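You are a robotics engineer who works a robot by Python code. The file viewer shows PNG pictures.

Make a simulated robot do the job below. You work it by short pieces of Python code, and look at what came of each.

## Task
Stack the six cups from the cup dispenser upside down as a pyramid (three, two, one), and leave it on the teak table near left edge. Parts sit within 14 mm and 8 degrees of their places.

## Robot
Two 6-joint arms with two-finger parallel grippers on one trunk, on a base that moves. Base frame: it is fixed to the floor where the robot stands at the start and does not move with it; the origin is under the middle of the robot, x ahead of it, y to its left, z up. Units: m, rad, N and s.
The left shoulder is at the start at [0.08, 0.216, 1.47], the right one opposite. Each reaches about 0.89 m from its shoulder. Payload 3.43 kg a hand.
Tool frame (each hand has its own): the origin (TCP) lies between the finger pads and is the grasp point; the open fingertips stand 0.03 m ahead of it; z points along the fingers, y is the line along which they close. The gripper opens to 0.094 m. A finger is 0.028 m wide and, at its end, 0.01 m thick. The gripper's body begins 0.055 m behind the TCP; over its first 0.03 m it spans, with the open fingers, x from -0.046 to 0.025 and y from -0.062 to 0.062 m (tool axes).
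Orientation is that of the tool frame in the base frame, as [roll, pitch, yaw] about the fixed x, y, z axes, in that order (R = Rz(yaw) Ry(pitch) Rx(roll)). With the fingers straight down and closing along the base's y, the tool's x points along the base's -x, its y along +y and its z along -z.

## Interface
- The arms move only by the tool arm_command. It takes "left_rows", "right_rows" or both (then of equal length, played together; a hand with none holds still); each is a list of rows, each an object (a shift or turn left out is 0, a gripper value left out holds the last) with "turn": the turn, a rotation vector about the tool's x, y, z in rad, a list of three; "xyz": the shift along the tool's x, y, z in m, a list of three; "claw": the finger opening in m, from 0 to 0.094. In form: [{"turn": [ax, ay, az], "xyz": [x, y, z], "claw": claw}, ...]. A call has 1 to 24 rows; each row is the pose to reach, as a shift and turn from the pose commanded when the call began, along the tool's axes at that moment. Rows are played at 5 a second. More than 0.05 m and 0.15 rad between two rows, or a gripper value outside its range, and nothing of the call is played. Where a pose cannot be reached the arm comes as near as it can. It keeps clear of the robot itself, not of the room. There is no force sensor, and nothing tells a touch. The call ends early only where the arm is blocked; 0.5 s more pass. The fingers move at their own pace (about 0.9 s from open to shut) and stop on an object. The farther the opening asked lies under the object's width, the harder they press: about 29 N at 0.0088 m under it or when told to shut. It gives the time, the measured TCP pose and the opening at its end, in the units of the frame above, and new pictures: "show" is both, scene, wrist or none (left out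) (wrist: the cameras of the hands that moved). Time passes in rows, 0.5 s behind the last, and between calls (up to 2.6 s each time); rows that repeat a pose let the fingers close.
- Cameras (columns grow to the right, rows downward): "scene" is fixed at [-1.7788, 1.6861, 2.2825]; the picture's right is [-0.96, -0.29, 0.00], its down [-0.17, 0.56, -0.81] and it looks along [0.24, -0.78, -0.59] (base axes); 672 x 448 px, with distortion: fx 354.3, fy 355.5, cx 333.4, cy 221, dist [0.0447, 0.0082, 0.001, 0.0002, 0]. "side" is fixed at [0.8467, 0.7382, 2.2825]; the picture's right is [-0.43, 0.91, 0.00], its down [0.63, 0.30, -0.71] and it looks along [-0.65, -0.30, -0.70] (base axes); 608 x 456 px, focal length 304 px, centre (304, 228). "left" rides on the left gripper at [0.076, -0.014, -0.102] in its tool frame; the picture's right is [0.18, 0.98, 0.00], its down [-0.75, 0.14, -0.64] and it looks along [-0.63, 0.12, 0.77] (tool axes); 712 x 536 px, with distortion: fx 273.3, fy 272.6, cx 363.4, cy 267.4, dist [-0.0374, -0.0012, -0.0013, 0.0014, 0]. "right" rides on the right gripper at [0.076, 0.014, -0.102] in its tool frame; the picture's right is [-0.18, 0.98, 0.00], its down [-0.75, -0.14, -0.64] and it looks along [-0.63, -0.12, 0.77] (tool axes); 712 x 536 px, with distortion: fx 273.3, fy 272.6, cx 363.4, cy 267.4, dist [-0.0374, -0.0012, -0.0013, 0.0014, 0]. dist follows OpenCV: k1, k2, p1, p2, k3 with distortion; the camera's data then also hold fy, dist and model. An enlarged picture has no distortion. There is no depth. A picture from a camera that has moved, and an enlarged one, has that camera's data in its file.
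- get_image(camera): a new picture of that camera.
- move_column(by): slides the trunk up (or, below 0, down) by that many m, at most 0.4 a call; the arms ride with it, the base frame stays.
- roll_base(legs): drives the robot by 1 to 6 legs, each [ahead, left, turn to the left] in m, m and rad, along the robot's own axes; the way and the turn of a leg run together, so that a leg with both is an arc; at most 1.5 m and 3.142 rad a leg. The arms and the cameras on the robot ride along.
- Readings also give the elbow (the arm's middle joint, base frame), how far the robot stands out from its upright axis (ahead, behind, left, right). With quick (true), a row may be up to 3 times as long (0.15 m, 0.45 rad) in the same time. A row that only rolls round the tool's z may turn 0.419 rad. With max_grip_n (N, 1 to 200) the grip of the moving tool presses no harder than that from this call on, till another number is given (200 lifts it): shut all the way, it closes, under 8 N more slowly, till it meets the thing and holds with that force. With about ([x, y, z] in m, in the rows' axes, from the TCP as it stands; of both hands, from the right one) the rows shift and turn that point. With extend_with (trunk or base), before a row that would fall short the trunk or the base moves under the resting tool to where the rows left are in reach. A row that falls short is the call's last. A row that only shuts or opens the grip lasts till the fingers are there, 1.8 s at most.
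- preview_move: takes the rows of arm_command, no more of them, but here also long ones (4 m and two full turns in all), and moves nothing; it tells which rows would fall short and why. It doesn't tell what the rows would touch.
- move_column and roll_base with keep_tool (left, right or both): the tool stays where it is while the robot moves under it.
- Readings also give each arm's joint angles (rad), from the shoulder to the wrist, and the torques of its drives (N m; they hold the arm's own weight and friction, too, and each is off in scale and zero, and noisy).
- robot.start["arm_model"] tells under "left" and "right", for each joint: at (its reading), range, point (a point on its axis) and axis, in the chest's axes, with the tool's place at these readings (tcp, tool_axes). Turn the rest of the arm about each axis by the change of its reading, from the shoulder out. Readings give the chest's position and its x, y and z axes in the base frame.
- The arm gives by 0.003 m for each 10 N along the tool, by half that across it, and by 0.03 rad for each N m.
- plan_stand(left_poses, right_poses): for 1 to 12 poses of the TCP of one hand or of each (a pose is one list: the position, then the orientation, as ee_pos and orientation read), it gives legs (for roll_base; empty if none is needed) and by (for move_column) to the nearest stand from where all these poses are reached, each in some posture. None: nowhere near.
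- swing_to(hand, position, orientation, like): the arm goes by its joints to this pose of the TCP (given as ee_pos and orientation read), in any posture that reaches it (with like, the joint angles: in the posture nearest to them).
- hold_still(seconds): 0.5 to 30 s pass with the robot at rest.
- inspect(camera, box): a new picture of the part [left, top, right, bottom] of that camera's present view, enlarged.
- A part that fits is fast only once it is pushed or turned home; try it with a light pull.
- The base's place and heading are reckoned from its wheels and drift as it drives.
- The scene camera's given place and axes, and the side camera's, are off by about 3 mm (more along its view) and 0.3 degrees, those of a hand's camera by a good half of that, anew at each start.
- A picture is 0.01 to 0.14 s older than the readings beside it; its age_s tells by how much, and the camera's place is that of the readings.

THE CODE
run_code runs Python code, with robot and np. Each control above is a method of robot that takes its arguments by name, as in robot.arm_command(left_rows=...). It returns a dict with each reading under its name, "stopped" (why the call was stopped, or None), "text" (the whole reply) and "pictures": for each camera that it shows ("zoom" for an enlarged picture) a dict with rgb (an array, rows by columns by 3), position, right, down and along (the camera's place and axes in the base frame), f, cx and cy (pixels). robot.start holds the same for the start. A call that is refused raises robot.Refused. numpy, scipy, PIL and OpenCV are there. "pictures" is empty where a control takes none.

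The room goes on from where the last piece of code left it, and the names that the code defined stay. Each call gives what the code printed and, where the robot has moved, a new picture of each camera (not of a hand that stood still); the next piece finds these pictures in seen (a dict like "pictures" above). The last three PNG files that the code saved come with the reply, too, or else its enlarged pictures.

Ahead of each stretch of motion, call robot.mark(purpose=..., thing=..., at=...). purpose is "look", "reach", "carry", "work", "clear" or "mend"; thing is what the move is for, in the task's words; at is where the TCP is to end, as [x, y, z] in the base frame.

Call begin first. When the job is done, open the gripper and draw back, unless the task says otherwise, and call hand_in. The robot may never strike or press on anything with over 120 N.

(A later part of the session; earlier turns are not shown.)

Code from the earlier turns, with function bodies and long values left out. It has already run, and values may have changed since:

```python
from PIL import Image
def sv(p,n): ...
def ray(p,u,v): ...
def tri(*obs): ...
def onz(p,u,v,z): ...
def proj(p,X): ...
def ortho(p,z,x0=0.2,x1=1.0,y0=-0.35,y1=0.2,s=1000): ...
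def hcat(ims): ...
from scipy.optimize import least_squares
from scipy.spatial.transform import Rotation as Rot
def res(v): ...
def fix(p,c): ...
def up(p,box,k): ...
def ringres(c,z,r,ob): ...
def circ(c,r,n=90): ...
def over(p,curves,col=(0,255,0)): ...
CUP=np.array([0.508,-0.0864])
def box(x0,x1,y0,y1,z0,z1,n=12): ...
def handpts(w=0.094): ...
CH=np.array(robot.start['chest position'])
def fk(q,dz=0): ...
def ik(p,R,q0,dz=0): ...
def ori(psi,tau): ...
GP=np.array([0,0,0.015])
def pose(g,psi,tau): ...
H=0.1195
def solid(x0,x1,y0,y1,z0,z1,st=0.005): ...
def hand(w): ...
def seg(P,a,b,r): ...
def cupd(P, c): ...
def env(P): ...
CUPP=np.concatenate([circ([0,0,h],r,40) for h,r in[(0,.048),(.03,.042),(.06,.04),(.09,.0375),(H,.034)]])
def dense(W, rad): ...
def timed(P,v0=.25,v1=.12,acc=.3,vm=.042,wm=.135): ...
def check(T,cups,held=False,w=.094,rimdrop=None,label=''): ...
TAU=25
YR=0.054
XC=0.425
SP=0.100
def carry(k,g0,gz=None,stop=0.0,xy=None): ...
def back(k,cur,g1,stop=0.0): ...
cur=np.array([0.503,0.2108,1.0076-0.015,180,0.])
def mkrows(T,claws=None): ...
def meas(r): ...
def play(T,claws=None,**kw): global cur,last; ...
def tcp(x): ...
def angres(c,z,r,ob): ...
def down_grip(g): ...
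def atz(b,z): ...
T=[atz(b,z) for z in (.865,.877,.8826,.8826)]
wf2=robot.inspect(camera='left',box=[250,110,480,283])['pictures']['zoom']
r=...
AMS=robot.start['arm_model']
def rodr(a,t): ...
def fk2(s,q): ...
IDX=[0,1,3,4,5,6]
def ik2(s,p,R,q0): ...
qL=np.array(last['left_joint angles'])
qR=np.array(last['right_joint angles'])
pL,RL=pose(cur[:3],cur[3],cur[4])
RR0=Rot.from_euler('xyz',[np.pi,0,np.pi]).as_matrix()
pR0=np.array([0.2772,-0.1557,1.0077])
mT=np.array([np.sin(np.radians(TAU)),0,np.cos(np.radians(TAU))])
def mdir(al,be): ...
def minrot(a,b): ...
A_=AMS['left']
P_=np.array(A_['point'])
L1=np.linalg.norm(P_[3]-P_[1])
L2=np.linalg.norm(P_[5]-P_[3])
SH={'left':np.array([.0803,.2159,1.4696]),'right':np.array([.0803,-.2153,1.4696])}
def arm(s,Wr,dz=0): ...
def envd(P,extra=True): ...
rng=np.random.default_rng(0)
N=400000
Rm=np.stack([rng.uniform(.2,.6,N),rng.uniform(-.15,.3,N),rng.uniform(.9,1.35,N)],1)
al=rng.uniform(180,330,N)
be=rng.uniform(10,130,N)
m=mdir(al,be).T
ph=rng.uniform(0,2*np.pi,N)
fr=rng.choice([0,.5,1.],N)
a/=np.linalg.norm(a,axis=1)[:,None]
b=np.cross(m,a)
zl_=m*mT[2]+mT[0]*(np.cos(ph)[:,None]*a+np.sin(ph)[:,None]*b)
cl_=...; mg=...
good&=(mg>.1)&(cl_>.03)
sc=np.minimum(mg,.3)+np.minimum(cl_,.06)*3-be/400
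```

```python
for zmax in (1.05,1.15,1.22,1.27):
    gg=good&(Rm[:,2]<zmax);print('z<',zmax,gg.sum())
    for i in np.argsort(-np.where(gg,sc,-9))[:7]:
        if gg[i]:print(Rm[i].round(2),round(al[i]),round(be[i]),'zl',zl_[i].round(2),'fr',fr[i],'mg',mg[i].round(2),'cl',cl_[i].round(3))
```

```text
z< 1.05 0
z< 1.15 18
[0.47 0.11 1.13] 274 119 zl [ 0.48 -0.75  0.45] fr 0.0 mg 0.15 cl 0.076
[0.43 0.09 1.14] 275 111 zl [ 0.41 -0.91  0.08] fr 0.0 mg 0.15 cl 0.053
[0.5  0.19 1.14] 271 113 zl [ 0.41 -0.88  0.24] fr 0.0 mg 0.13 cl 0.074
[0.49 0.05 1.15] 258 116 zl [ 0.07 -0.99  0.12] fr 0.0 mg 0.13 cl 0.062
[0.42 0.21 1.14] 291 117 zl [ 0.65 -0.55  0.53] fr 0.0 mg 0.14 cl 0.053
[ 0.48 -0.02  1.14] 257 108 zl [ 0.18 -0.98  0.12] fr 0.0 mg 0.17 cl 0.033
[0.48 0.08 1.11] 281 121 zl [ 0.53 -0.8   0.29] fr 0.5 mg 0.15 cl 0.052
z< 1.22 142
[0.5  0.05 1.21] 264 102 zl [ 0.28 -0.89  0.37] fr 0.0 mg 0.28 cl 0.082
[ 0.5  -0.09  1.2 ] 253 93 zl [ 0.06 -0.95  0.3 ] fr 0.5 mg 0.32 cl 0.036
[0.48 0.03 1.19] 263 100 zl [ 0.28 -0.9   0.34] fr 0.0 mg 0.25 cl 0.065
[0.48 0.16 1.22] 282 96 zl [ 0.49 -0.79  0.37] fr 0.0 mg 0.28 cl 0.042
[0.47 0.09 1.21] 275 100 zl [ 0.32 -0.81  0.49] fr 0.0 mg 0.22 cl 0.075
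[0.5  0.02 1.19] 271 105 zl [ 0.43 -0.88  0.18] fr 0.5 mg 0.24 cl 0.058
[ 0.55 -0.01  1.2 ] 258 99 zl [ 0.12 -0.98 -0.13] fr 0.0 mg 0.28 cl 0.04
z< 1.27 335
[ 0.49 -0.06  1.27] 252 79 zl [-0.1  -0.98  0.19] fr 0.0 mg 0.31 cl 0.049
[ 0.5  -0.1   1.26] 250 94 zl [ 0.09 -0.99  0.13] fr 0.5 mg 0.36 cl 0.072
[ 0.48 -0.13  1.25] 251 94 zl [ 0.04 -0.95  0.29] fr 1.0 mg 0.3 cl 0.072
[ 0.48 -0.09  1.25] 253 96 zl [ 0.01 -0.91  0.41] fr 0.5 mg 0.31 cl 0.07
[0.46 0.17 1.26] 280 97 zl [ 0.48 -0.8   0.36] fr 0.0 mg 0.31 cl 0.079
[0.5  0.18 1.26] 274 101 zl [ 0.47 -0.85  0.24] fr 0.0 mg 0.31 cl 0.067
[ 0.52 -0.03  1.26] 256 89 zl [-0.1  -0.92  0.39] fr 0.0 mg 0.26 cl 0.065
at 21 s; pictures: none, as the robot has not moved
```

```python
from scipy.spatial import cKDTree
CMD={'left':pose(cur[:3],cur[3],cur[4]),'right':(pR0,RR0)}
Q={'left':ik2('left',*CMD['left'],qL)[0],'right':ik2('right',*CMD['right'],qR)[0]}
def rows2(s,PS,claws=None):
    p0,R0=CMD[s];rows=[]
    for i,(p,R) in enumerate(PS):
        r={'xyz':[float(v) for v in R0.T@(p-p0)],'turn':[float(v) for v in Rot.from_matrix(R0.T@R).as_rotvec()]}
        if claws is not None and claws[i] is not None:r['claw']=float(claws[i])
        rows.append(r)
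    return rows
def meas2(s,r=None):
    r=r or last;return np.array(r[s+'_ee_pos']),Rot.from_euler('xyz',r[s+'_orientation']).as_matrix()
def play2(L=None,R=None,cl=None,cr=None,**kw):
    global last
    a={}
    if L is not None:a['left_rows']=rows2('left',L,cl)
    if R is not None:a['right_rows']=rows2('right',R,cr)
    r=robot.arm_command(**a,**kw);last=r
    for s,PS in(('left',L),('right',R)):
        if PS is None:continue
        CMD[s]=PS[-1];Q[s]=ik2(s,*PS[-1],r[s+'_joint angles'])[0];p,Rr=meas2(s)
        print(s,'t',r['clock'],'tcp',p.round(4),'err mm',((p-PS[-1][0])*1000).round(1),'rot',np.degrees(Rot.from_matrix(Rr@PS[-1][1].T).as_rotvec()).round(2),'w',r[s+'_width'],'chest',r['chest position'][2])
    if r['stopped']:print(r['text']);raise RuntimeError('stopped')
    return r
def timeP(paths,v0=.25,v1=.15,acc=.3,vm=.044,wm=.14,n=None):
    # paths: equally long dense lists of (p,R); one common timing
    ds=0
    for ps in paths:
        dp=np.linalg.norm(np.diff([p for p,_ in ps],axis=0),axis=1);RR=Rot.from_matrix([R for _,R in ps])
        ds=np.maximum(ds,np.maximum(dp/vm,(RR[1:]*RR[:-1].inv()).magnitude()/wm))
    ds=ds+1e-9;s=np.r_[0,np.cumsum(ds)];mm=(s[1:]+s[:-1])/2
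    v=np.minimum(1,np.minimum(np.sqrt(v0**2+2*acc*mm),np.sqrt(v1**2+2*acc*.6*(s[-1]-mm))))
    t=np.r_[0,np.cumsum(ds/v)];n=n or int(np.ceil(t[-1]));u=np.interp(np.linspace(0,t[-1],n+1)[1:],t,np.arange(len(t)));out=[]
    for ps in paths:
        o=[]
        for x in u:
            i=min(int(x),len(ps)-2);f=x-i;(a,A),(b,B)=ps[i],ps[i+1]
            o.append((a+(b-a)*f,A@Rot.from_rotvec(Rot.from_matrix(A.T@B).as_rotvec()*f).as_matrix()))
        out.append(o)
    return out
def bez(s,qs,n=200):
    from math import comb
    t=np.linspace(0,1,n)[:,None];k=len(qs)-1
    qq=sum(comb(k,i)*t**i*(1-t)**(k-i)*np.array(q) for i,q in enumerate(qs))
    return [fk2(s,q)[:2] for q in qq]
def cuptool(gtop,extra=0.):   # cup surface points in the left tool frame; gtop = height of g above the cup's base end
    Rv=ori(0,TAU);P=np.concatenate([CUPP,CUPP[:40]-[0,0,extra]])-[0,0,H+gtop];return P@Rv+GP
def cloud(s,p,R,q,w,held=None):
    P=hand(w)*([1,1,1] if s=='left' else [1,-1,1])
    if held is not None:P=np.concatenate([P,held])
    J=fk2(s,q)[2];return P@R.T+p,np.array([J[3]*t+J[5]*(1-t) for t in np.linspace(0,1,10)])
def check2(L,R,wl=.07,wr=.03,hl=None,hr=None,cups={},extra=False):
    n=len(L or R);L=L or [CMD['left']]*n;R=R or [CMD['right']]*n;ql,qr=Q['left'],Q['right'];o=[]
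    for (pl,Rl),(pr,Rr) in zip(L,R):
        ql,ml=ik2('left',pl,Rl,ql);qr,mr=ik2('right',pr,Rr,qr)
        a,fa=cloud('left',pl,Rl,ql,wl,hl);b,fb=cloud('right',pr,Rr,qr,wr,hr)
        cd=min([min(cupd(a,np.array(c)).min(),cupd(b,np.array(c)).min()) for c in cups.values()]+[1])
        o.append([ml,mr,min(envd(a,extra).min(),envd(fa,extra).min()-.045),min(envd(b,extra).min(),envd(fb,extra).min()-.045),cKDTree(a).query(b)[0].min(),cd])
    print(n,'rows');
    for nm,c in zip(('margL','margR','envL','envR','L-R','cups'),np.array(o).T):print(' ',nm,c.round(3).tolist())
    print(' ',ql.round(2),qr.round(2))
RIM=np.array([.47,0.,1.26]);M=mdir(263,90)
def leftR(roll):
    A=minrot(np.array([0,0,-1.]),M)@ori(173,TAU);return Rot.from_rotvec(M*np.radians(roll)).as_matrix()@A
for roll in(-30,-15,0,15,30):
    A=leftR(roll);print(roll,A[:,2].round(2),[(lambda x:(x[0].round(2),round(x[1],2)))(ik2('left',RIM-M*d-A@GP,A,[0,.2,0,2,-1.5,-1.7,0])) for d in(.135,.205)])
B=minrot(np.array([0,0,-1.]),-M)@ori(173,0)
print(B.round(2),[(lambda x:(x[0].round(2),round(x[1],2)))(ik2('right',RIM+M*d,B,[0,.2,0,2,-1.5,-1.7,0])) for d in(-.01,.07)],[(lambda x:(x[0].round(2),round(x[1],2)))(ik2('right',RIM+M*d,B,[0,.2,0,2,1.5,-1.7,0])) for d in(-.01,.07)])
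```

```text
-30 [ 0.25 -0.94 -0.21] [(array([ 0.34,  0.21,  0.  ,  2.09,  1.46, -1.77,  1.19]), np.float64(0.23)), (array([ 0.5 ,  0.29,  0.  ,  1.97,  1.55, -1.89,  1.14]), np.float64(0.12))]
-15 [ 0.29 -0.95 -0.11] [(array([ 0.36,  0.15,  0.  ,  2.08,  1.52, -1.68,  0.9 ]), np.float64(0.33)), (array([ 0.51,  0.24,  0.  ,  1.96,  1.61, -1.81,  0.86]), np.float64(0.2))]
0 [ 0.31 -0.95  0.  ] [(array([ 0.36,  0.11,  0.  ,  2.05,  1.6 , -1.61,  0.59]), np.float64(0.4)), (array([ 0.52,  0.21,  0.  ,  1.93,  1.68, -1.74,  0.57]), np.float64(0.27))]
15 [ 0.29 -0.95  0.11] [(array([ 0.36,  0.09,  0.  ,  2.  ,  1.69, -1.56,  0.28]), np.float64(0.44)), (array([ 0.51,  0.19,  0.  ,  1.87,  1.77, -1.7 ,  0.27]), np.float64(0.3))]
30 [ 0.25 -0.94  0.21] [(array([ 0.34,  0.09,  0.  ,  1.92,  1.8 , -1.55, -0.04]), np.float64(0.45)), (array([ 0.5 ,  0.18,  0.  ,  1.8 ,  1.86, -1.7 , -0.03]), np.float64(0.31))]
[[-0.99  0.    0.12]
 [ 0.12 -0.    0.99]
 [ 0.    1.    0.  ]] [(array([-0.06,  0.12,  0.  ,  2.03,  1.47, -1.42,  0.6 ]), np.float64(0.53)), (array([ 0.16,  0.11,  0.  ,  2.05,  1.59, -1.6 ,  0.59]), np.float64(0.4))] [(array([-0.06,  0.12,  0.  ,  2.03,  1.47, -1.42,  0.6 ]), np.float64(0.53)), (array([ 0.16,  0.11,  0.  ,  2.05,  1.59, -1.6 ,  0.59]), np.float64(0.4))]
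at 21 s; pictures: none, as the robot has not moved
```

```python
AL=leftR(5);BR=B.copy()
PLh=(RIM-M*.135-AL@GP,AL);PRpre=(RIM+M*.07,BR)
qLe=ik2('left',*PLh,[.36,.11,0,2.05,1.6,-1.6,.59])[0];qRe=ik2('right',*PRpre,[.16,.11,0,2.05,1.59,-1.6,.59])[0]
qLv=ik2('left',*pose([.52,.09,1.04],140,TAU),Q['left'])[0]
qRv=(Q['right']+qRe)/2;qRv[1]=-.35;qRv[3]=2.38;qRv[4]=1.2
PL,PR=timeP([bez('left',[Q['left'],qLv,qLe]),bez('right',[Q['right'],qRv,qRe])],v0=.25,v1=.2)
HL=cuptool(.0065,.0105)
check2(PL,PR,hl=HL,wr=.06)
print(np.array([p for p,_ in PL]).round(3)[::2]);print(np.array([p for p,_ in PR]).round(3)[::2])
print(robot.preview_move(left_rows=rows2('left',PL),right_rows=rows2('right',PR))['text'])
```

```text
19 rows
  margL [0.678, 0.647, 0.606, 0.566, 0.528, 0.493, 0.462, 0.435, 0.416, 0.403, 0.396, 0.392, 0.392, 0.394, 0.399, 0.404, 0.409, 0.414, 0.416]
  margR [0.033, 0.049, 0.071, 0.096, 0.122, 0.149, 0.178, 0.208, 0.237, 0.262, 0.286, 0.308, 0.328, 0.348, 0.366, 0.38, 0.392, 0.399, 0.404]
  envL [0.032, 0.043, 0.048, 0.046, 0.041, 0.034, 0.03, 0.038, 0.06, 0.069, 0.071, 0.073, 0.075, 0.076, 0.077, 0.078, 0.079, 0.079, 0.079]
  envR [0.021, 0.021, 0.02, 0.018, 0.017, 0.016, 0.014, 0.012, 0.013, 0.016, 0.02, 0.026, 0.033, 0.042, 0.051, 0.059, 0.066, 0.071, 0.075]
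  L-R [0.217, 0.212, 0.203, 0.19, 0.176, 0.163, 0.146, 0.132, 0.125, 0.117, 0.111, 0.088, 0.063, 0.032, 0.004, 0.012, 0.018, 0.03, 0.039]
  cups [1.0, 1.0, 1.0, 1.0, 1.0, 1.0, 1.0, 1.0, 1.0, 1.0, 1.0, 1.0, 1.0, 1.0, 1.0, 1.0, 1.0, 1.0, 1.0]
  [ 0.36  0.1   0.    2.03  1.63 -1.59  0.49] [ 0.16  0.11  0.    2.05  1.59 -1.6   0.59]
[[0.521 0.06  0.932]
 [0.524 0.065 0.958]
 [0.526 0.07  0.991]
 [0.525 0.075 1.029]
 [0.523 0.08  1.072]
 [0.518 0.088 1.116]
 [0.511 0.1   1.161]
 [0.5   0.119 1.207]
 [0.489 0.137 1.242]
 [0.482 0.148 1.259]]
[[ 0.277 -0.147  1.009]
 [ 0.28  -0.111  1.018]
 [ 0.29  -0.072  1.042]
 [ 0.309 -0.042  1.079]
 [ 0.338 -0.027  1.124]
 [ 0.369 -0.027  1.163]
 [ 0.4   -0.036  1.197]
 [ 0.429 -0.05   1.228]
 [ 0.451 -0.062  1.249]
 [ 0.461 -0.069  1.26 ]]
every row is in reach
at 21 s; pictures: scene, side
```

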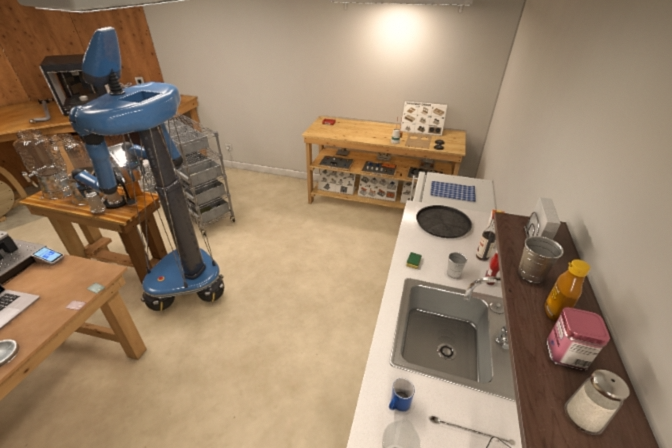

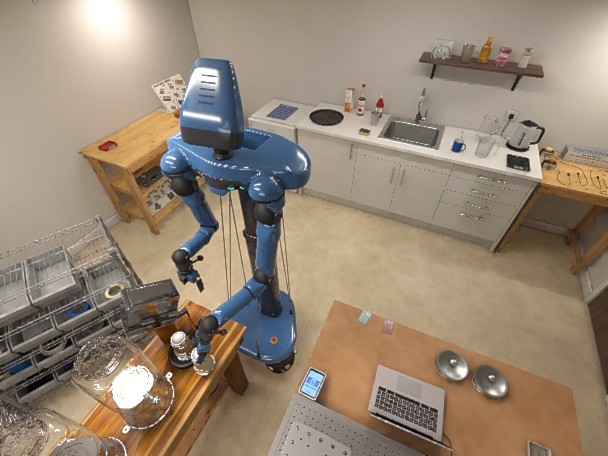

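```python
def envd(P,extra=True,parts=False):
    n=P[:,:2]@[.462,.887];t=P[:,:2]@[.887,-.462]
    zt=1.057+(t-.396)*.41
    near=.392+np.maximum(1.057-P[:,2],0)*.41*(P[:,2]>.87)+(P[:,2]<=.87)*.06
    b=np.linalg.norm(np.maximum(np.stack([n-.068,-.06-n,(near-t)*.92,t-.68,(P[:,2]-np.minimum(zt,1.15))*.92],1),0),axis=1)
    tb=np.linalg.norm(np.maximum(np.stack([.263-P[:,0],P[:,1]-.113,P[:,2]-.75],1),0),axis=1)
    jar=np.linalg.norm(np.maximum(np.stack([np.hypot(P[:,0]-.758,P[:,1]+.09)-.125,P[:,2]-1.25],1),0),axis=1)
    o=[b,tb,jar,seg(P,[.44,-.133,.978],[.56,-.195,1.034],.01),seg(P,[.436,-.124,.972],[.397,-.104,.968],.015),seg(P,[.402,-.103,.96],[.402,-.1,.78],.02),seg(P,[.75,0,.97],[.75,.08,.97],.04),cupd(P,np.array([*CUP,.78])),seg(P,[.35,-.087,.77],[.35,-.087,.7701],.04)]
    return np.min(o,0)
qLv=ik2('left',*pose([.51,.10,1.08],140,TAU),Q['left'])[0]
(PL,)=timeP([bez('left',[Q['left'],qLv,qLe])],v0=.25,v1=.2)
qRv=(Q['right']+qRe)/2;qRv[0]=.15;qRv[1]=-.35;qRv[3]=2.45;qRv[4]=1.2
(PR,)=timeP([bez('right',[Q['right'],qRv,qRe])],v0=.2,v1=.2,acc=.2)
print(len(PL),len(PR))
n=23;PL=PL+[PL[-1]]*(n-len(PL));PR=[CMD['right']]*(n-len(PR))+PR
check2(PL,PR,hl=HL,wr=.06)
print(np.array([p for p,_ in PR]).round(3)[::2])
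print(robot.preview_move(left_rows=rows2('left',PL),right_rows=rows2('right',PR))['text'])
```

```text
16 16
23 rows
  margL [0.647, 0.567, 0.469, 0.407, 0.371, 0.35, 0.34, 0.338, 0.342, 0.35, 0.361, 0.376, 0.39, 0.401, 0.41, 0.416, 0.416, 0.416, 0.416, 0.416, 0.416, 0.416, 0.416]
  margR [0.024, 0.024, 0.024, 0.024, 0.024, 0.024, 0.024, 0.031, 0.043, 0.059, 0.082, 0.107, 0.135, 0.164, 0.194, 0.228, 0.263, 0.297, 0.329, 0.356, 0.378, 0.394, 0.404]
  envL [0.042, 0.056, 0.053, 0.045, 0.057, 0.085, 0.093, 0.094, 0.096, 0.099, 0.104, 0.11, 0.116, 0.121, 0.126, 0.13, 0.13, 0.13, 0.13, 0.13, 0.13, 0.13, 0.13]
  envR [0.031, 0.031, 0.031, 0.031, 0.031, 0.031, 0.031, 0.031, 0.032, 0.033, 0.035, 0.036, 0.038, 0.041, 0.046, 0.054, 0.064, 0.075, 0.085, 0.091, 0.089, 0.086, 0.084]
  L-R [0.222, 0.227, 0.232, 0.235, 0.222, 0.208, 0.192, 0.176, 0.162, 0.153, 0.145, 0.138, 0.132, 0.124, 0.114, 0.097, 0.067, 0.036, 0.027, 0.031, 0.035, 0.038, 0.039]
  cups [1.0, 1.0, 1.0, 1.0, 1.0, 1.0, 1.0, 1.0, 1.0, 1.0, 1.0, 1.0, 1.0, 1.0, 1.0, 1.0, 1.0, 1.0, 1.0, 1.0, 1.0, 1.0, 1.0]
  [ 0.36  0.1   0.    2.03  1.63 -1.59  0.49] [ 0.16  0.11  0.    2.05  1.59 -1.6   0.59]
[[ 0.277 -0.156  1.008]
 [ 0.277 -0.156  1.008]
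 [ 0.277 -0.156  1.008]
 [ 0.277 -0.156  1.008]
 [ 0.28  -0.141  1.012]
 [ 0.289 -0.114  1.027]
 [ 0.308 -0.083  1.059]
 [ 0.335 -0.062  1.102]
 [ 0.371 -0.054  1.154]
 [ 0.41  -0.059  1.205]
 [ 0.442 -0.065  1.24 ]
 [ 0.461 -0.069  1.26 ]]
every row is in reach
at 21 s; pictures: scene, side
```

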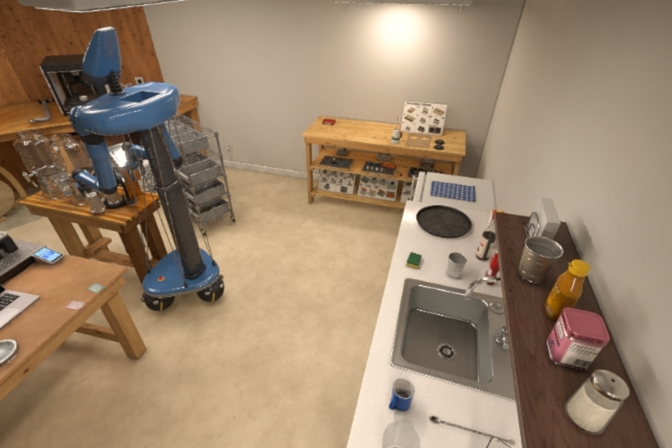

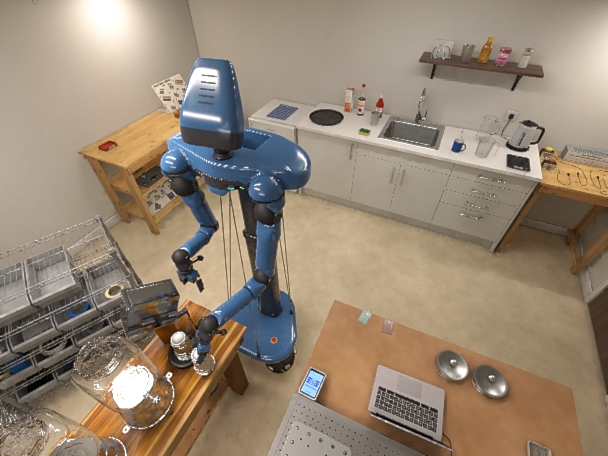

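```python
(PL,)=timeP([bez('left',[Q['left'],qLv,qLe])],v0=.15,v1=.2,n=19)
(PR,)=timeP([bez('right',[Q['right'],qRv,qRe])],v0=.2,v1=.2,acc=.2,n=18)
n=23;PL=PL+[PL[-1]]*(n-len(PL));PR=[CMD['right']]*(n-len(PR))+PR
check2(PL,PR,hl=HL,wr=.04)
robot.mark(purpose='mend',thing='nested pair of cups: bring it to the right hand to part them',at=[float(v) for v in PL[-1][0]])
r=play2(PL,PR,cl=[0.0]+[None]*22,cr=[None]*5+[0.036]+[None]*17,max_grip_n=14)
z=fix(robot.inspect(camera='side',box=[100,220,240,325])['pictures']['zoom'],'side');sv(z,'a.png');hs=z
```

```text
23 rows
  margL [0.667, 0.613, 0.538, 0.457, 0.406, 0.374, 0.355, 0.343, 0.339, 0.339, 0.343, 0.35, 0.36, 0.372, 0.384, 0.395, 0.404, 0.411, 0.416, 0.416, 0.416, 0.416, 0.416]
  margR [0.024, 0.024, 0.024, 0.024, 0.024, 0.03, 0.04, 0.053, 0.071, 0.093, 0.116, 0.141, 0.167, 0.194, 0.224, 0.255, 0.286, 0.315, 0.342, 0.364, 0.382, 0.395, 0.404]
  envL [0.036, 0.054, 0.056, 0.052, 0.045, 0.054, 0.077, 0.093, 0.093, 0.094, 0.096, 0.099, 0.103, 0.108, 0.113, 0.118, 0.123, 0.127, 0.13, 0.13, 0.13, 0.13, 0.13]
  envR [0.031, 0.031, 0.031, 0.031, 0.031, 0.031, 0.032, 0.033, 0.034, 0.035, 0.037, 0.039, 0.042, 0.046, 0.053, 0.062, 0.071, 0.081, 0.088, 0.092, 0.088, 0.086, 0.084]
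  L-R [0.221, 0.224, 0.229, 0.232, 0.235, 0.226, 0.208, 0.191, 0.173, 0.156, 0.139, 0.123, 0.108, 0.093, 0.078, 0.06, 0.04, 0.027, 0.03, 0.033, 0.038, 0.039, 0.041]
  cups [1.0, 1.0, 1.0, 1.0, 1.0, 1.0, 1.0, 1.0, 1.0, 1.0, 1.0, 1.0, 1.0, 1.0, 1.0, 1.0, 1.0, 1.0, 1.0, 1.0, 1.0, 1.0, 1.0]
  [ 0.36  0.1   0.    2.03  1.63 -1.59  0.49] [ 0.16  0.11  0.    2.05  1.59 -1.6   0.59]
left t 26.4 tcp [0.4817 0.1499 1.2603] err mm [-0.1  1.6  0.9] rot [ 0.17 -0.12  0.07] w 0.0691 chest 1.4694
right t 26.4 tcp [ 0.4639 -0.0697  1.2604] err mm [ 2.4 -0.2  0.4] rot [-0.12  0.07 -0.02] w 0.0366 chest 1.4694
at 26 s; pictures: scene, right, left, side, a.png
```

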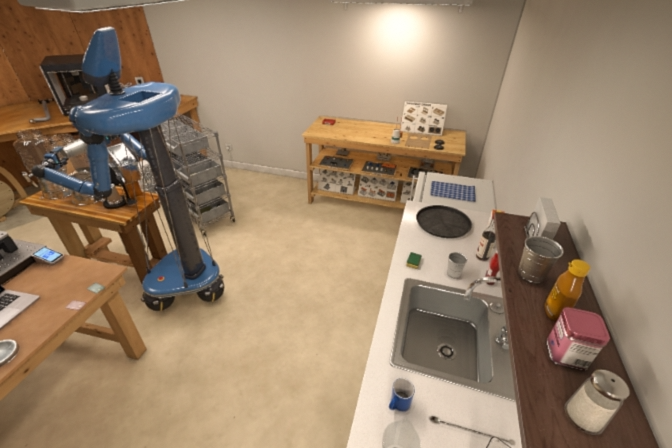

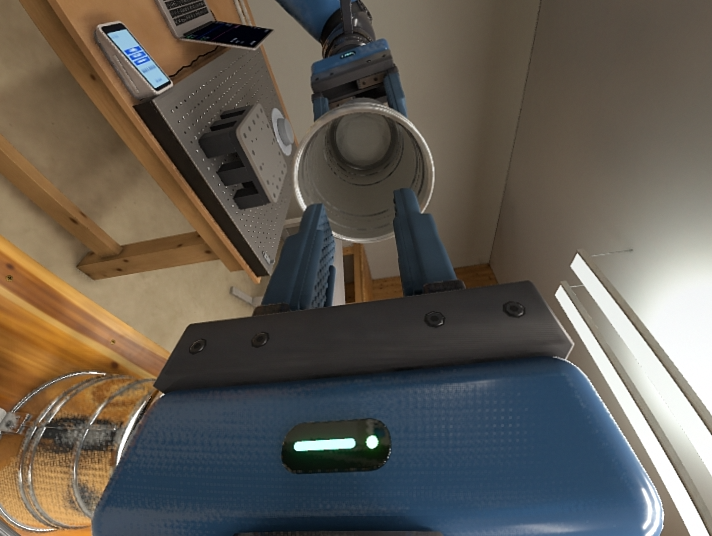

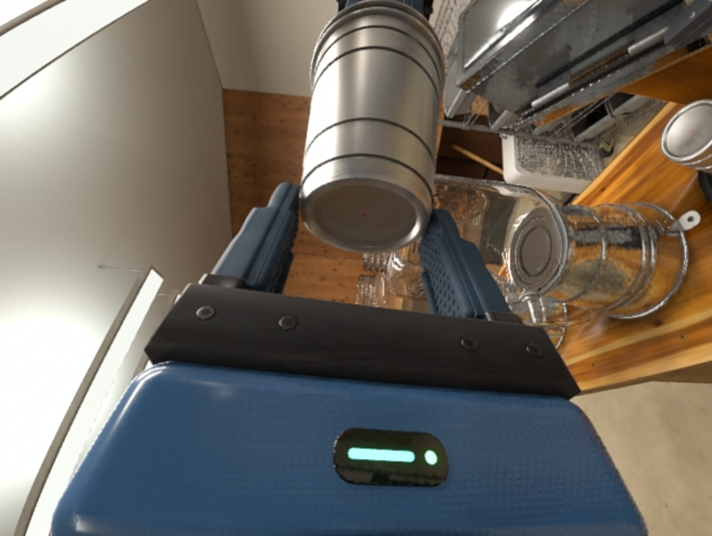

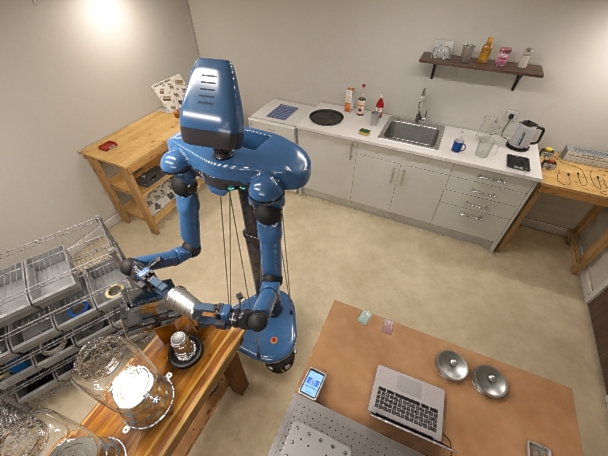

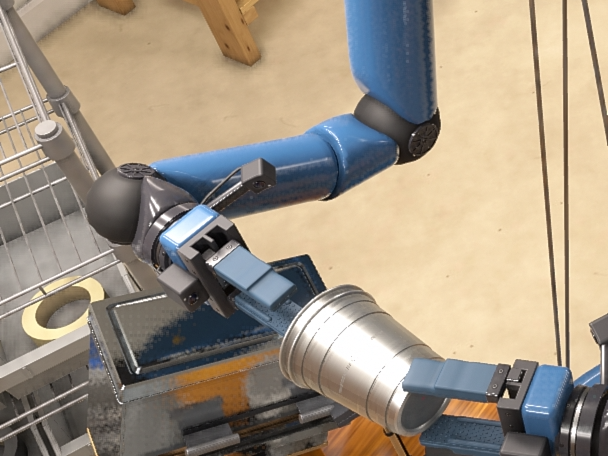

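```python
def circ3(c,ax,r,n=90):
    a=np.cross(ax,[0,0,1.] if abs(ax[2])<.9 else [1.,0,0]);a/=np.linalg.norm(a);b=np.cross(ax,a);t=np.linspace(0,2*np.pi,n)[:,None]
    return c+r*(np.cos(t)*a+np.sin(t)*b)
z=robot.inspect(camera='right',box=[260,85,470,255])['pictures']['zoom'];rm=z
over(rm,[circ3(RIM,M,.0475),circ3(RIM-M*.116,M,.03)]).save('a.png');sv(rm,'b.png')
z=fix(robot.inspect(camera='side',box=[130,262,231,338])['pictures']['zoom'],'side')
over(z,[circ3(RIM,M,.0475),circ3(RIM-M*.1275,M,.032)]).save('c.png')
```

```text
at 26 s; pictures: a.png, b.png, c.png
```

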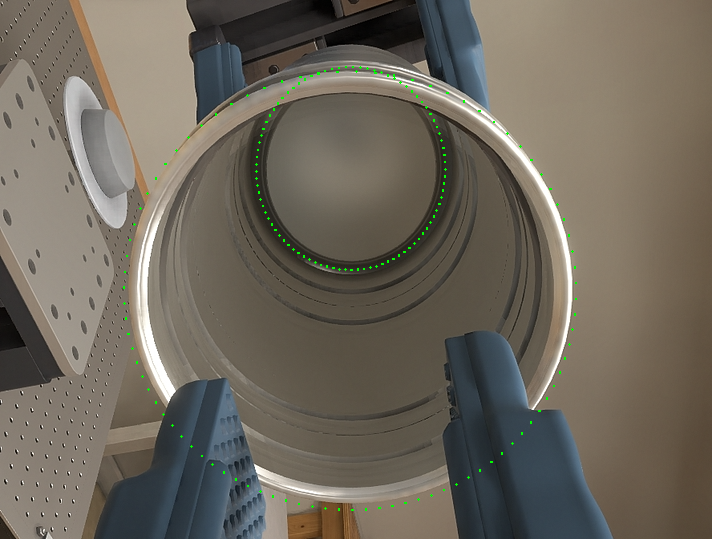

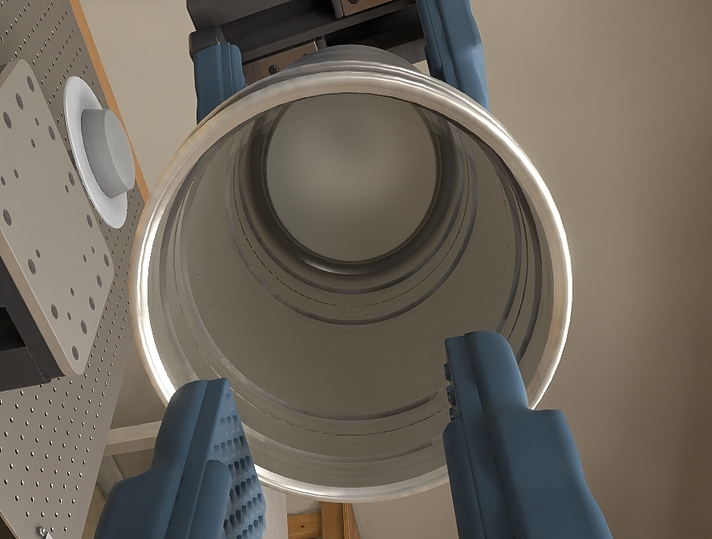

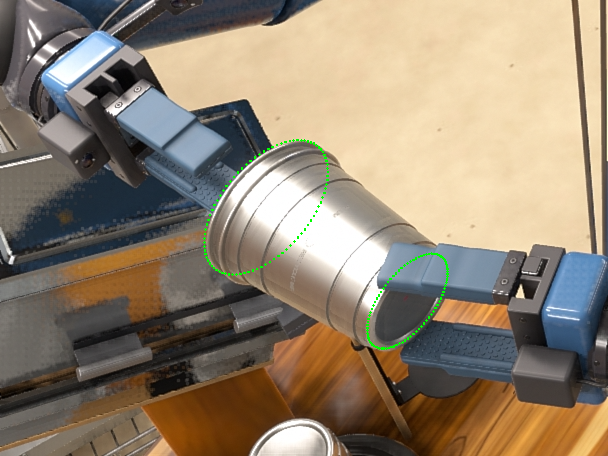

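```python
off=np.array([-.001,0,0])
PR=[(RIM+M*d+off,BR) for d in (.062,.044,.022,.004,-.006,-.010,-.010)]
robot.mark(purpose='mend',thing='inner cup of the nested pair: hold it from inside',at=[float(v) for v in PR[-1][0]])
r=play2(None,PR,cr=[None]*6+[0.058],max_grip_n=14)
print(r['left_ee_pos'],r['left_width'],r['left_joint torques'],r['right_joint torques'])
z=fix(robot.inspect(camera='side',box=[130,262,231,338])['pictures']['zoom'],'side');sv(z,'a.png')
sv(robot.inspect(camera='right',box=[220,90,520,316])['pictures']['zoom'],'b.png')
sv(robot.get_image(camera='left')['pictures']['left'],'c.png')
```

```text
right t 32.7 tcp [0.4726 0.0108 1.2602] err mm [2.4 0.9 0.2] rot [-0.13  0.02 -0.02] w 0.053 chest 1.4694
[0.4817, 0.15, 1.2602] 0.0692 [0.53, 10.25, 0.36, 5.97, 1.24, 0.78, -0.06] [0.06, 11.33, -0.19, 6.62, 0.88, 0.5, 0.02]
at 33 s; pictures: scene, right, side, a.png, b.png, c.png
```

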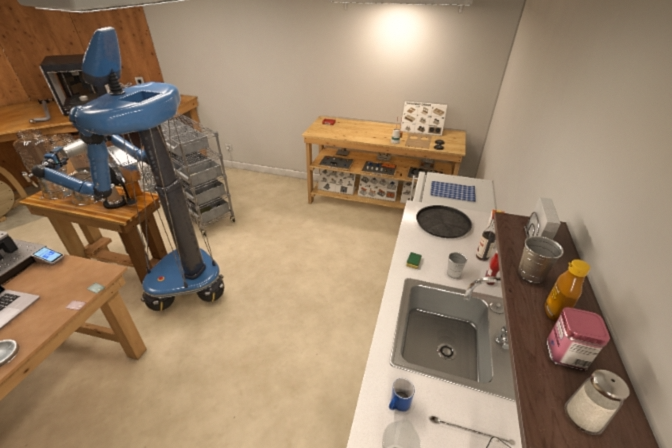

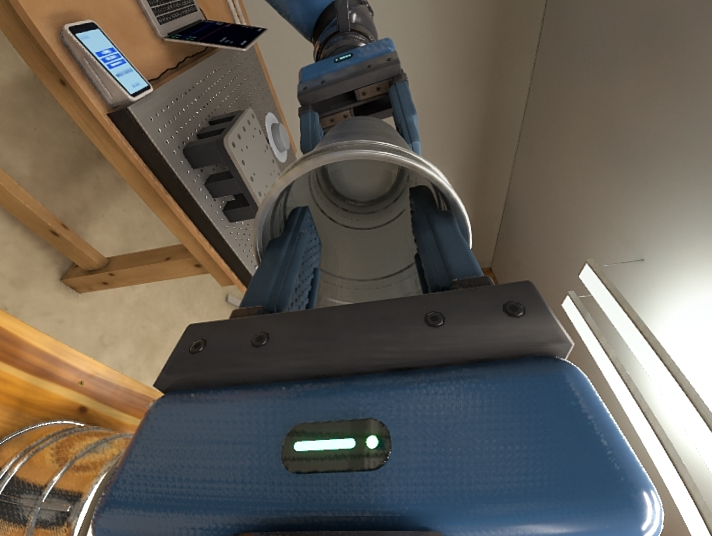

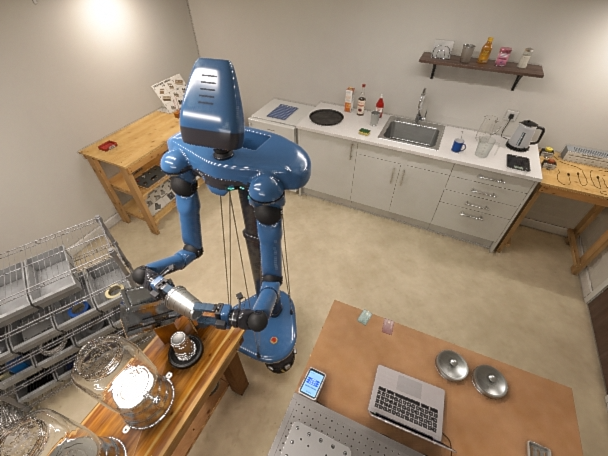

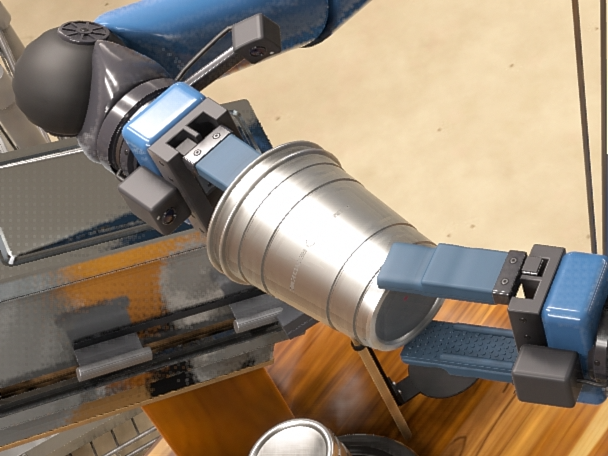

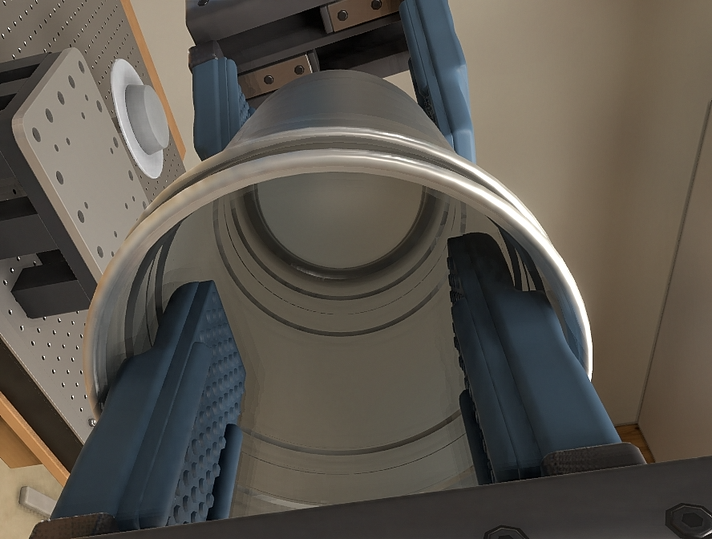

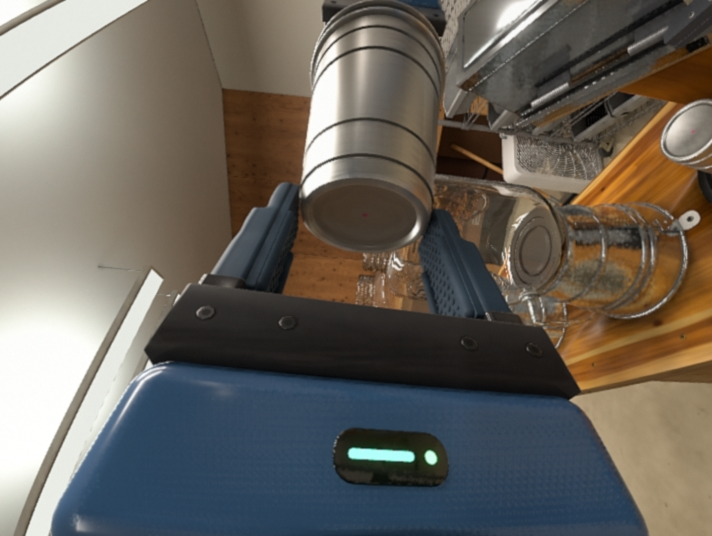

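```python
PR=[(RIM+M*d+off,BR) for d in (-.008,-.005,-.001,.005,.012)]
robot.mark(purpose='mend',thing='inner cup of the nested pair: pull it out of the outer one',at=[float(v) for v in RIM+M*.06])
r=play2(None,PR)
print(r['left_ee_pos'],r['left_width'],r['left_joint torques'],r['right_joint torques'])
z=fix(robot.inspect(camera='side',box=[130,262,231,338])['pictures']['zoom'],'side');sv(z,'a.png')
sv(robot.get_image(camera='left')['pictures']['left'],'c.png')
```

```text
right t 34.3 tcp [ 0.4689 -0.0124  1.2598] err mm [ 1.4 -0.5 -0.2] rot [-0.23  0.09  0.03] w 0.053 chest 1.4694
[0.4815, 0.1498, 1.2598] 0.0665 [0.12, 9.31, 0.42, 6.02, 0.96, 0.61, -0.08] [0.19, 12.07, -0.17, 6.68, 1.07, 0.74, 0.03]
at 34 s; pictures: scene, right, left, side, a.png, c.png
```

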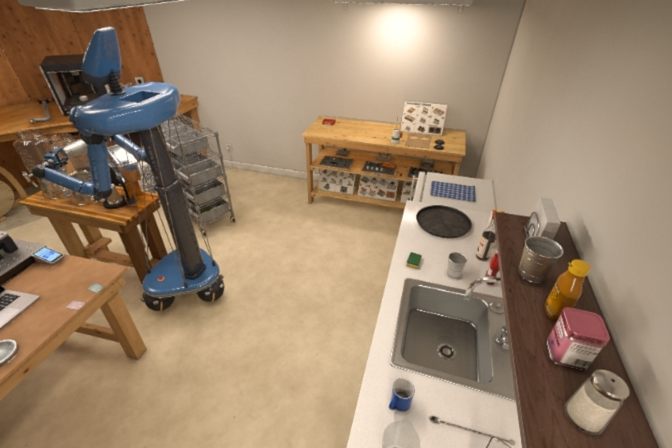

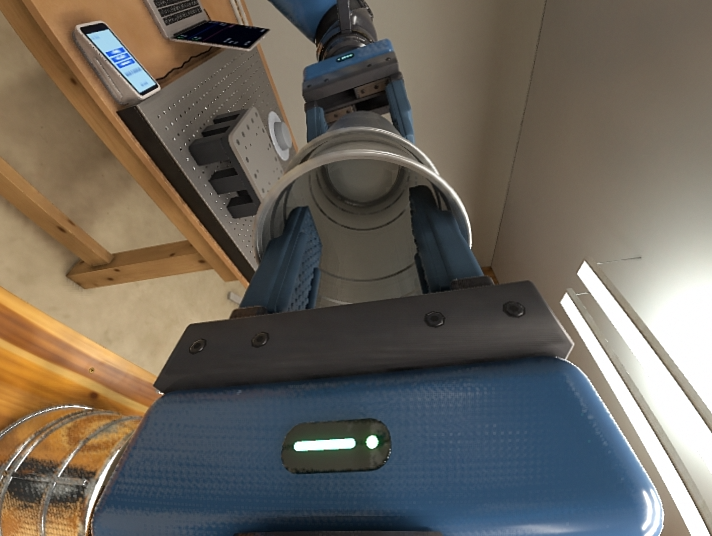

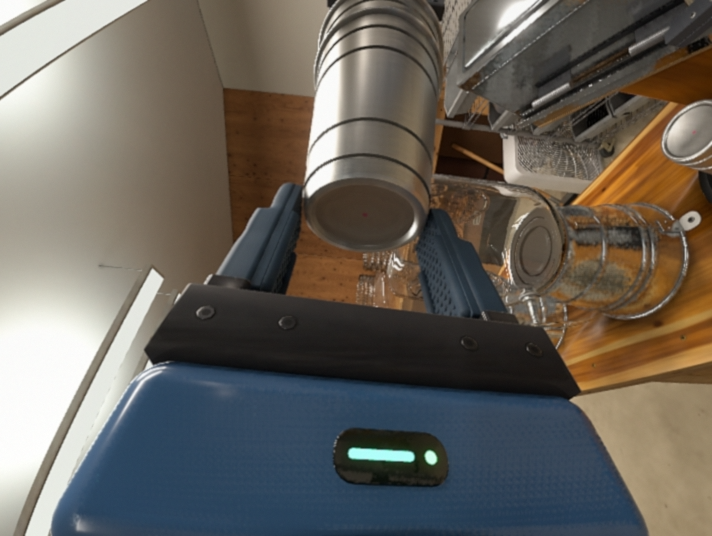

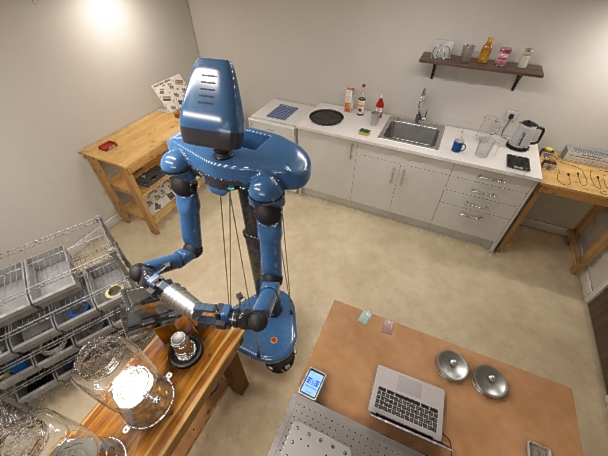

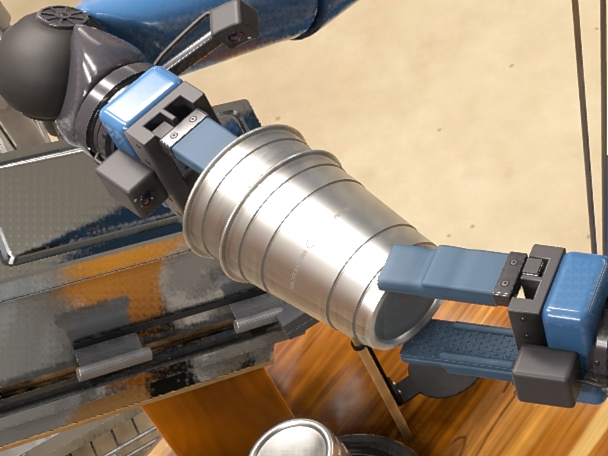

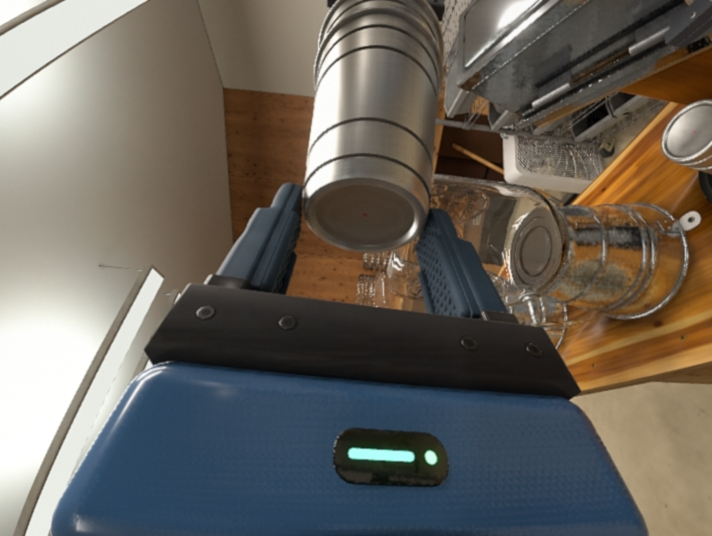

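```python
n=robot.inspect(camera='left',box=[250,110,480,283])['pictures']['zoom']
hcat([Image.fromarray(wf2['rgb']),Image.fromarray(n['rgb'])]).save('a.png')
sv(robot.inspect(camera='right',box=[270,60,450,196])['pictures']['zoom'],'b.png')
```

```text
at 34 s; pictures: a.png, b.png
```

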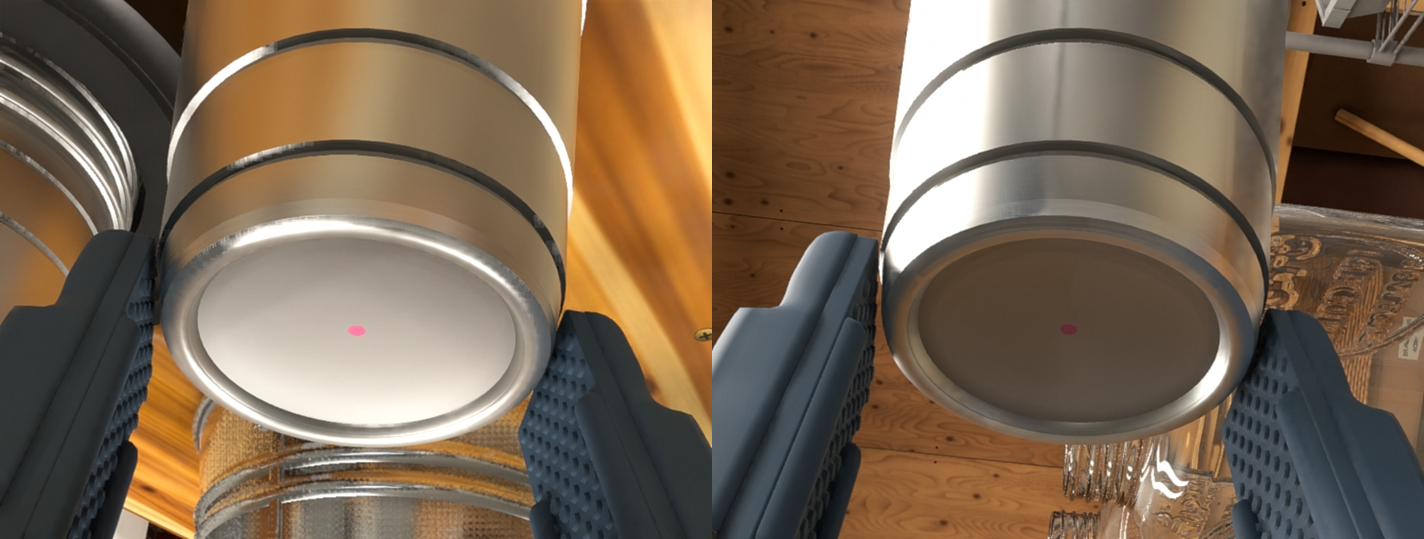

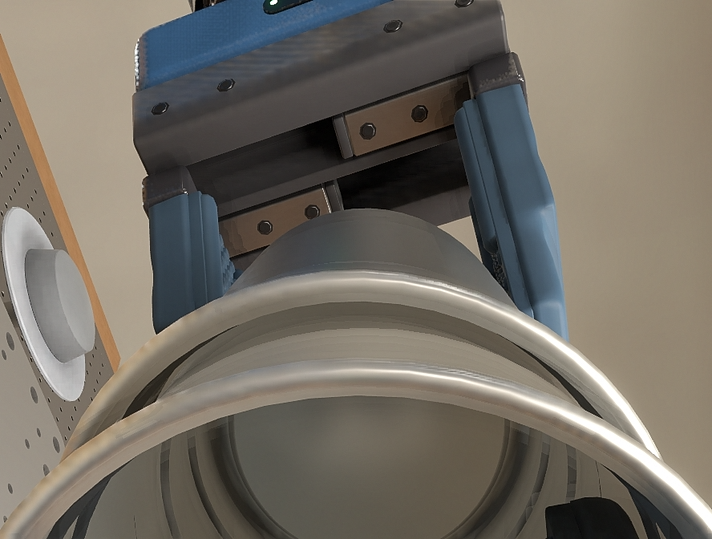

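```python
r=play2([CMD['left']],None,cl=[0.0],max_grip_n=5)
fr_=[.06,.2,.42,.66,.86,1.]
PR=[(RIM+M*(.012+.048*f)+off,BR) for f in fr_];PL=[(PLh[0]-M*.065*f,AL) for f in fr_]
r=play2(PL,PR)
n=robot.inspect(camera='left',box=[250,110,480,283])['pictures']['zoom']
hcat([Image.fromarray(wf2['rgb']),Image.fromarray(n['rgb'])]).save('a.png')
z=fix(robot.inspect(camera='side',box=[110,250,240,348])['pictures']['zoom'],'side');sv(z,'b.png')
```

```text
left t 34.9 tcp [0.4816 0.1504 1.2593] err mm [-0.2  2.1 -0.1] rot [-0.14 -0.1   0.16] w 0.0665 chest 1.4694
left t 36.6 tcp [0.4892 0.2148 1.2595] err mm [-0.6  2.   0.1] rot [-0.07 -0.14  0.16] w 0.0661 chest 1.4694
right t 36.6 tcp [ 0.4617 -0.059   1.2593] err mm [ 0.   0.6 -0.7] rot [-0.23  0.09  0.03] w 0.053 chest 1.4694
at 37 s; pictures: scene, right, left, side, a.png, b.png
```

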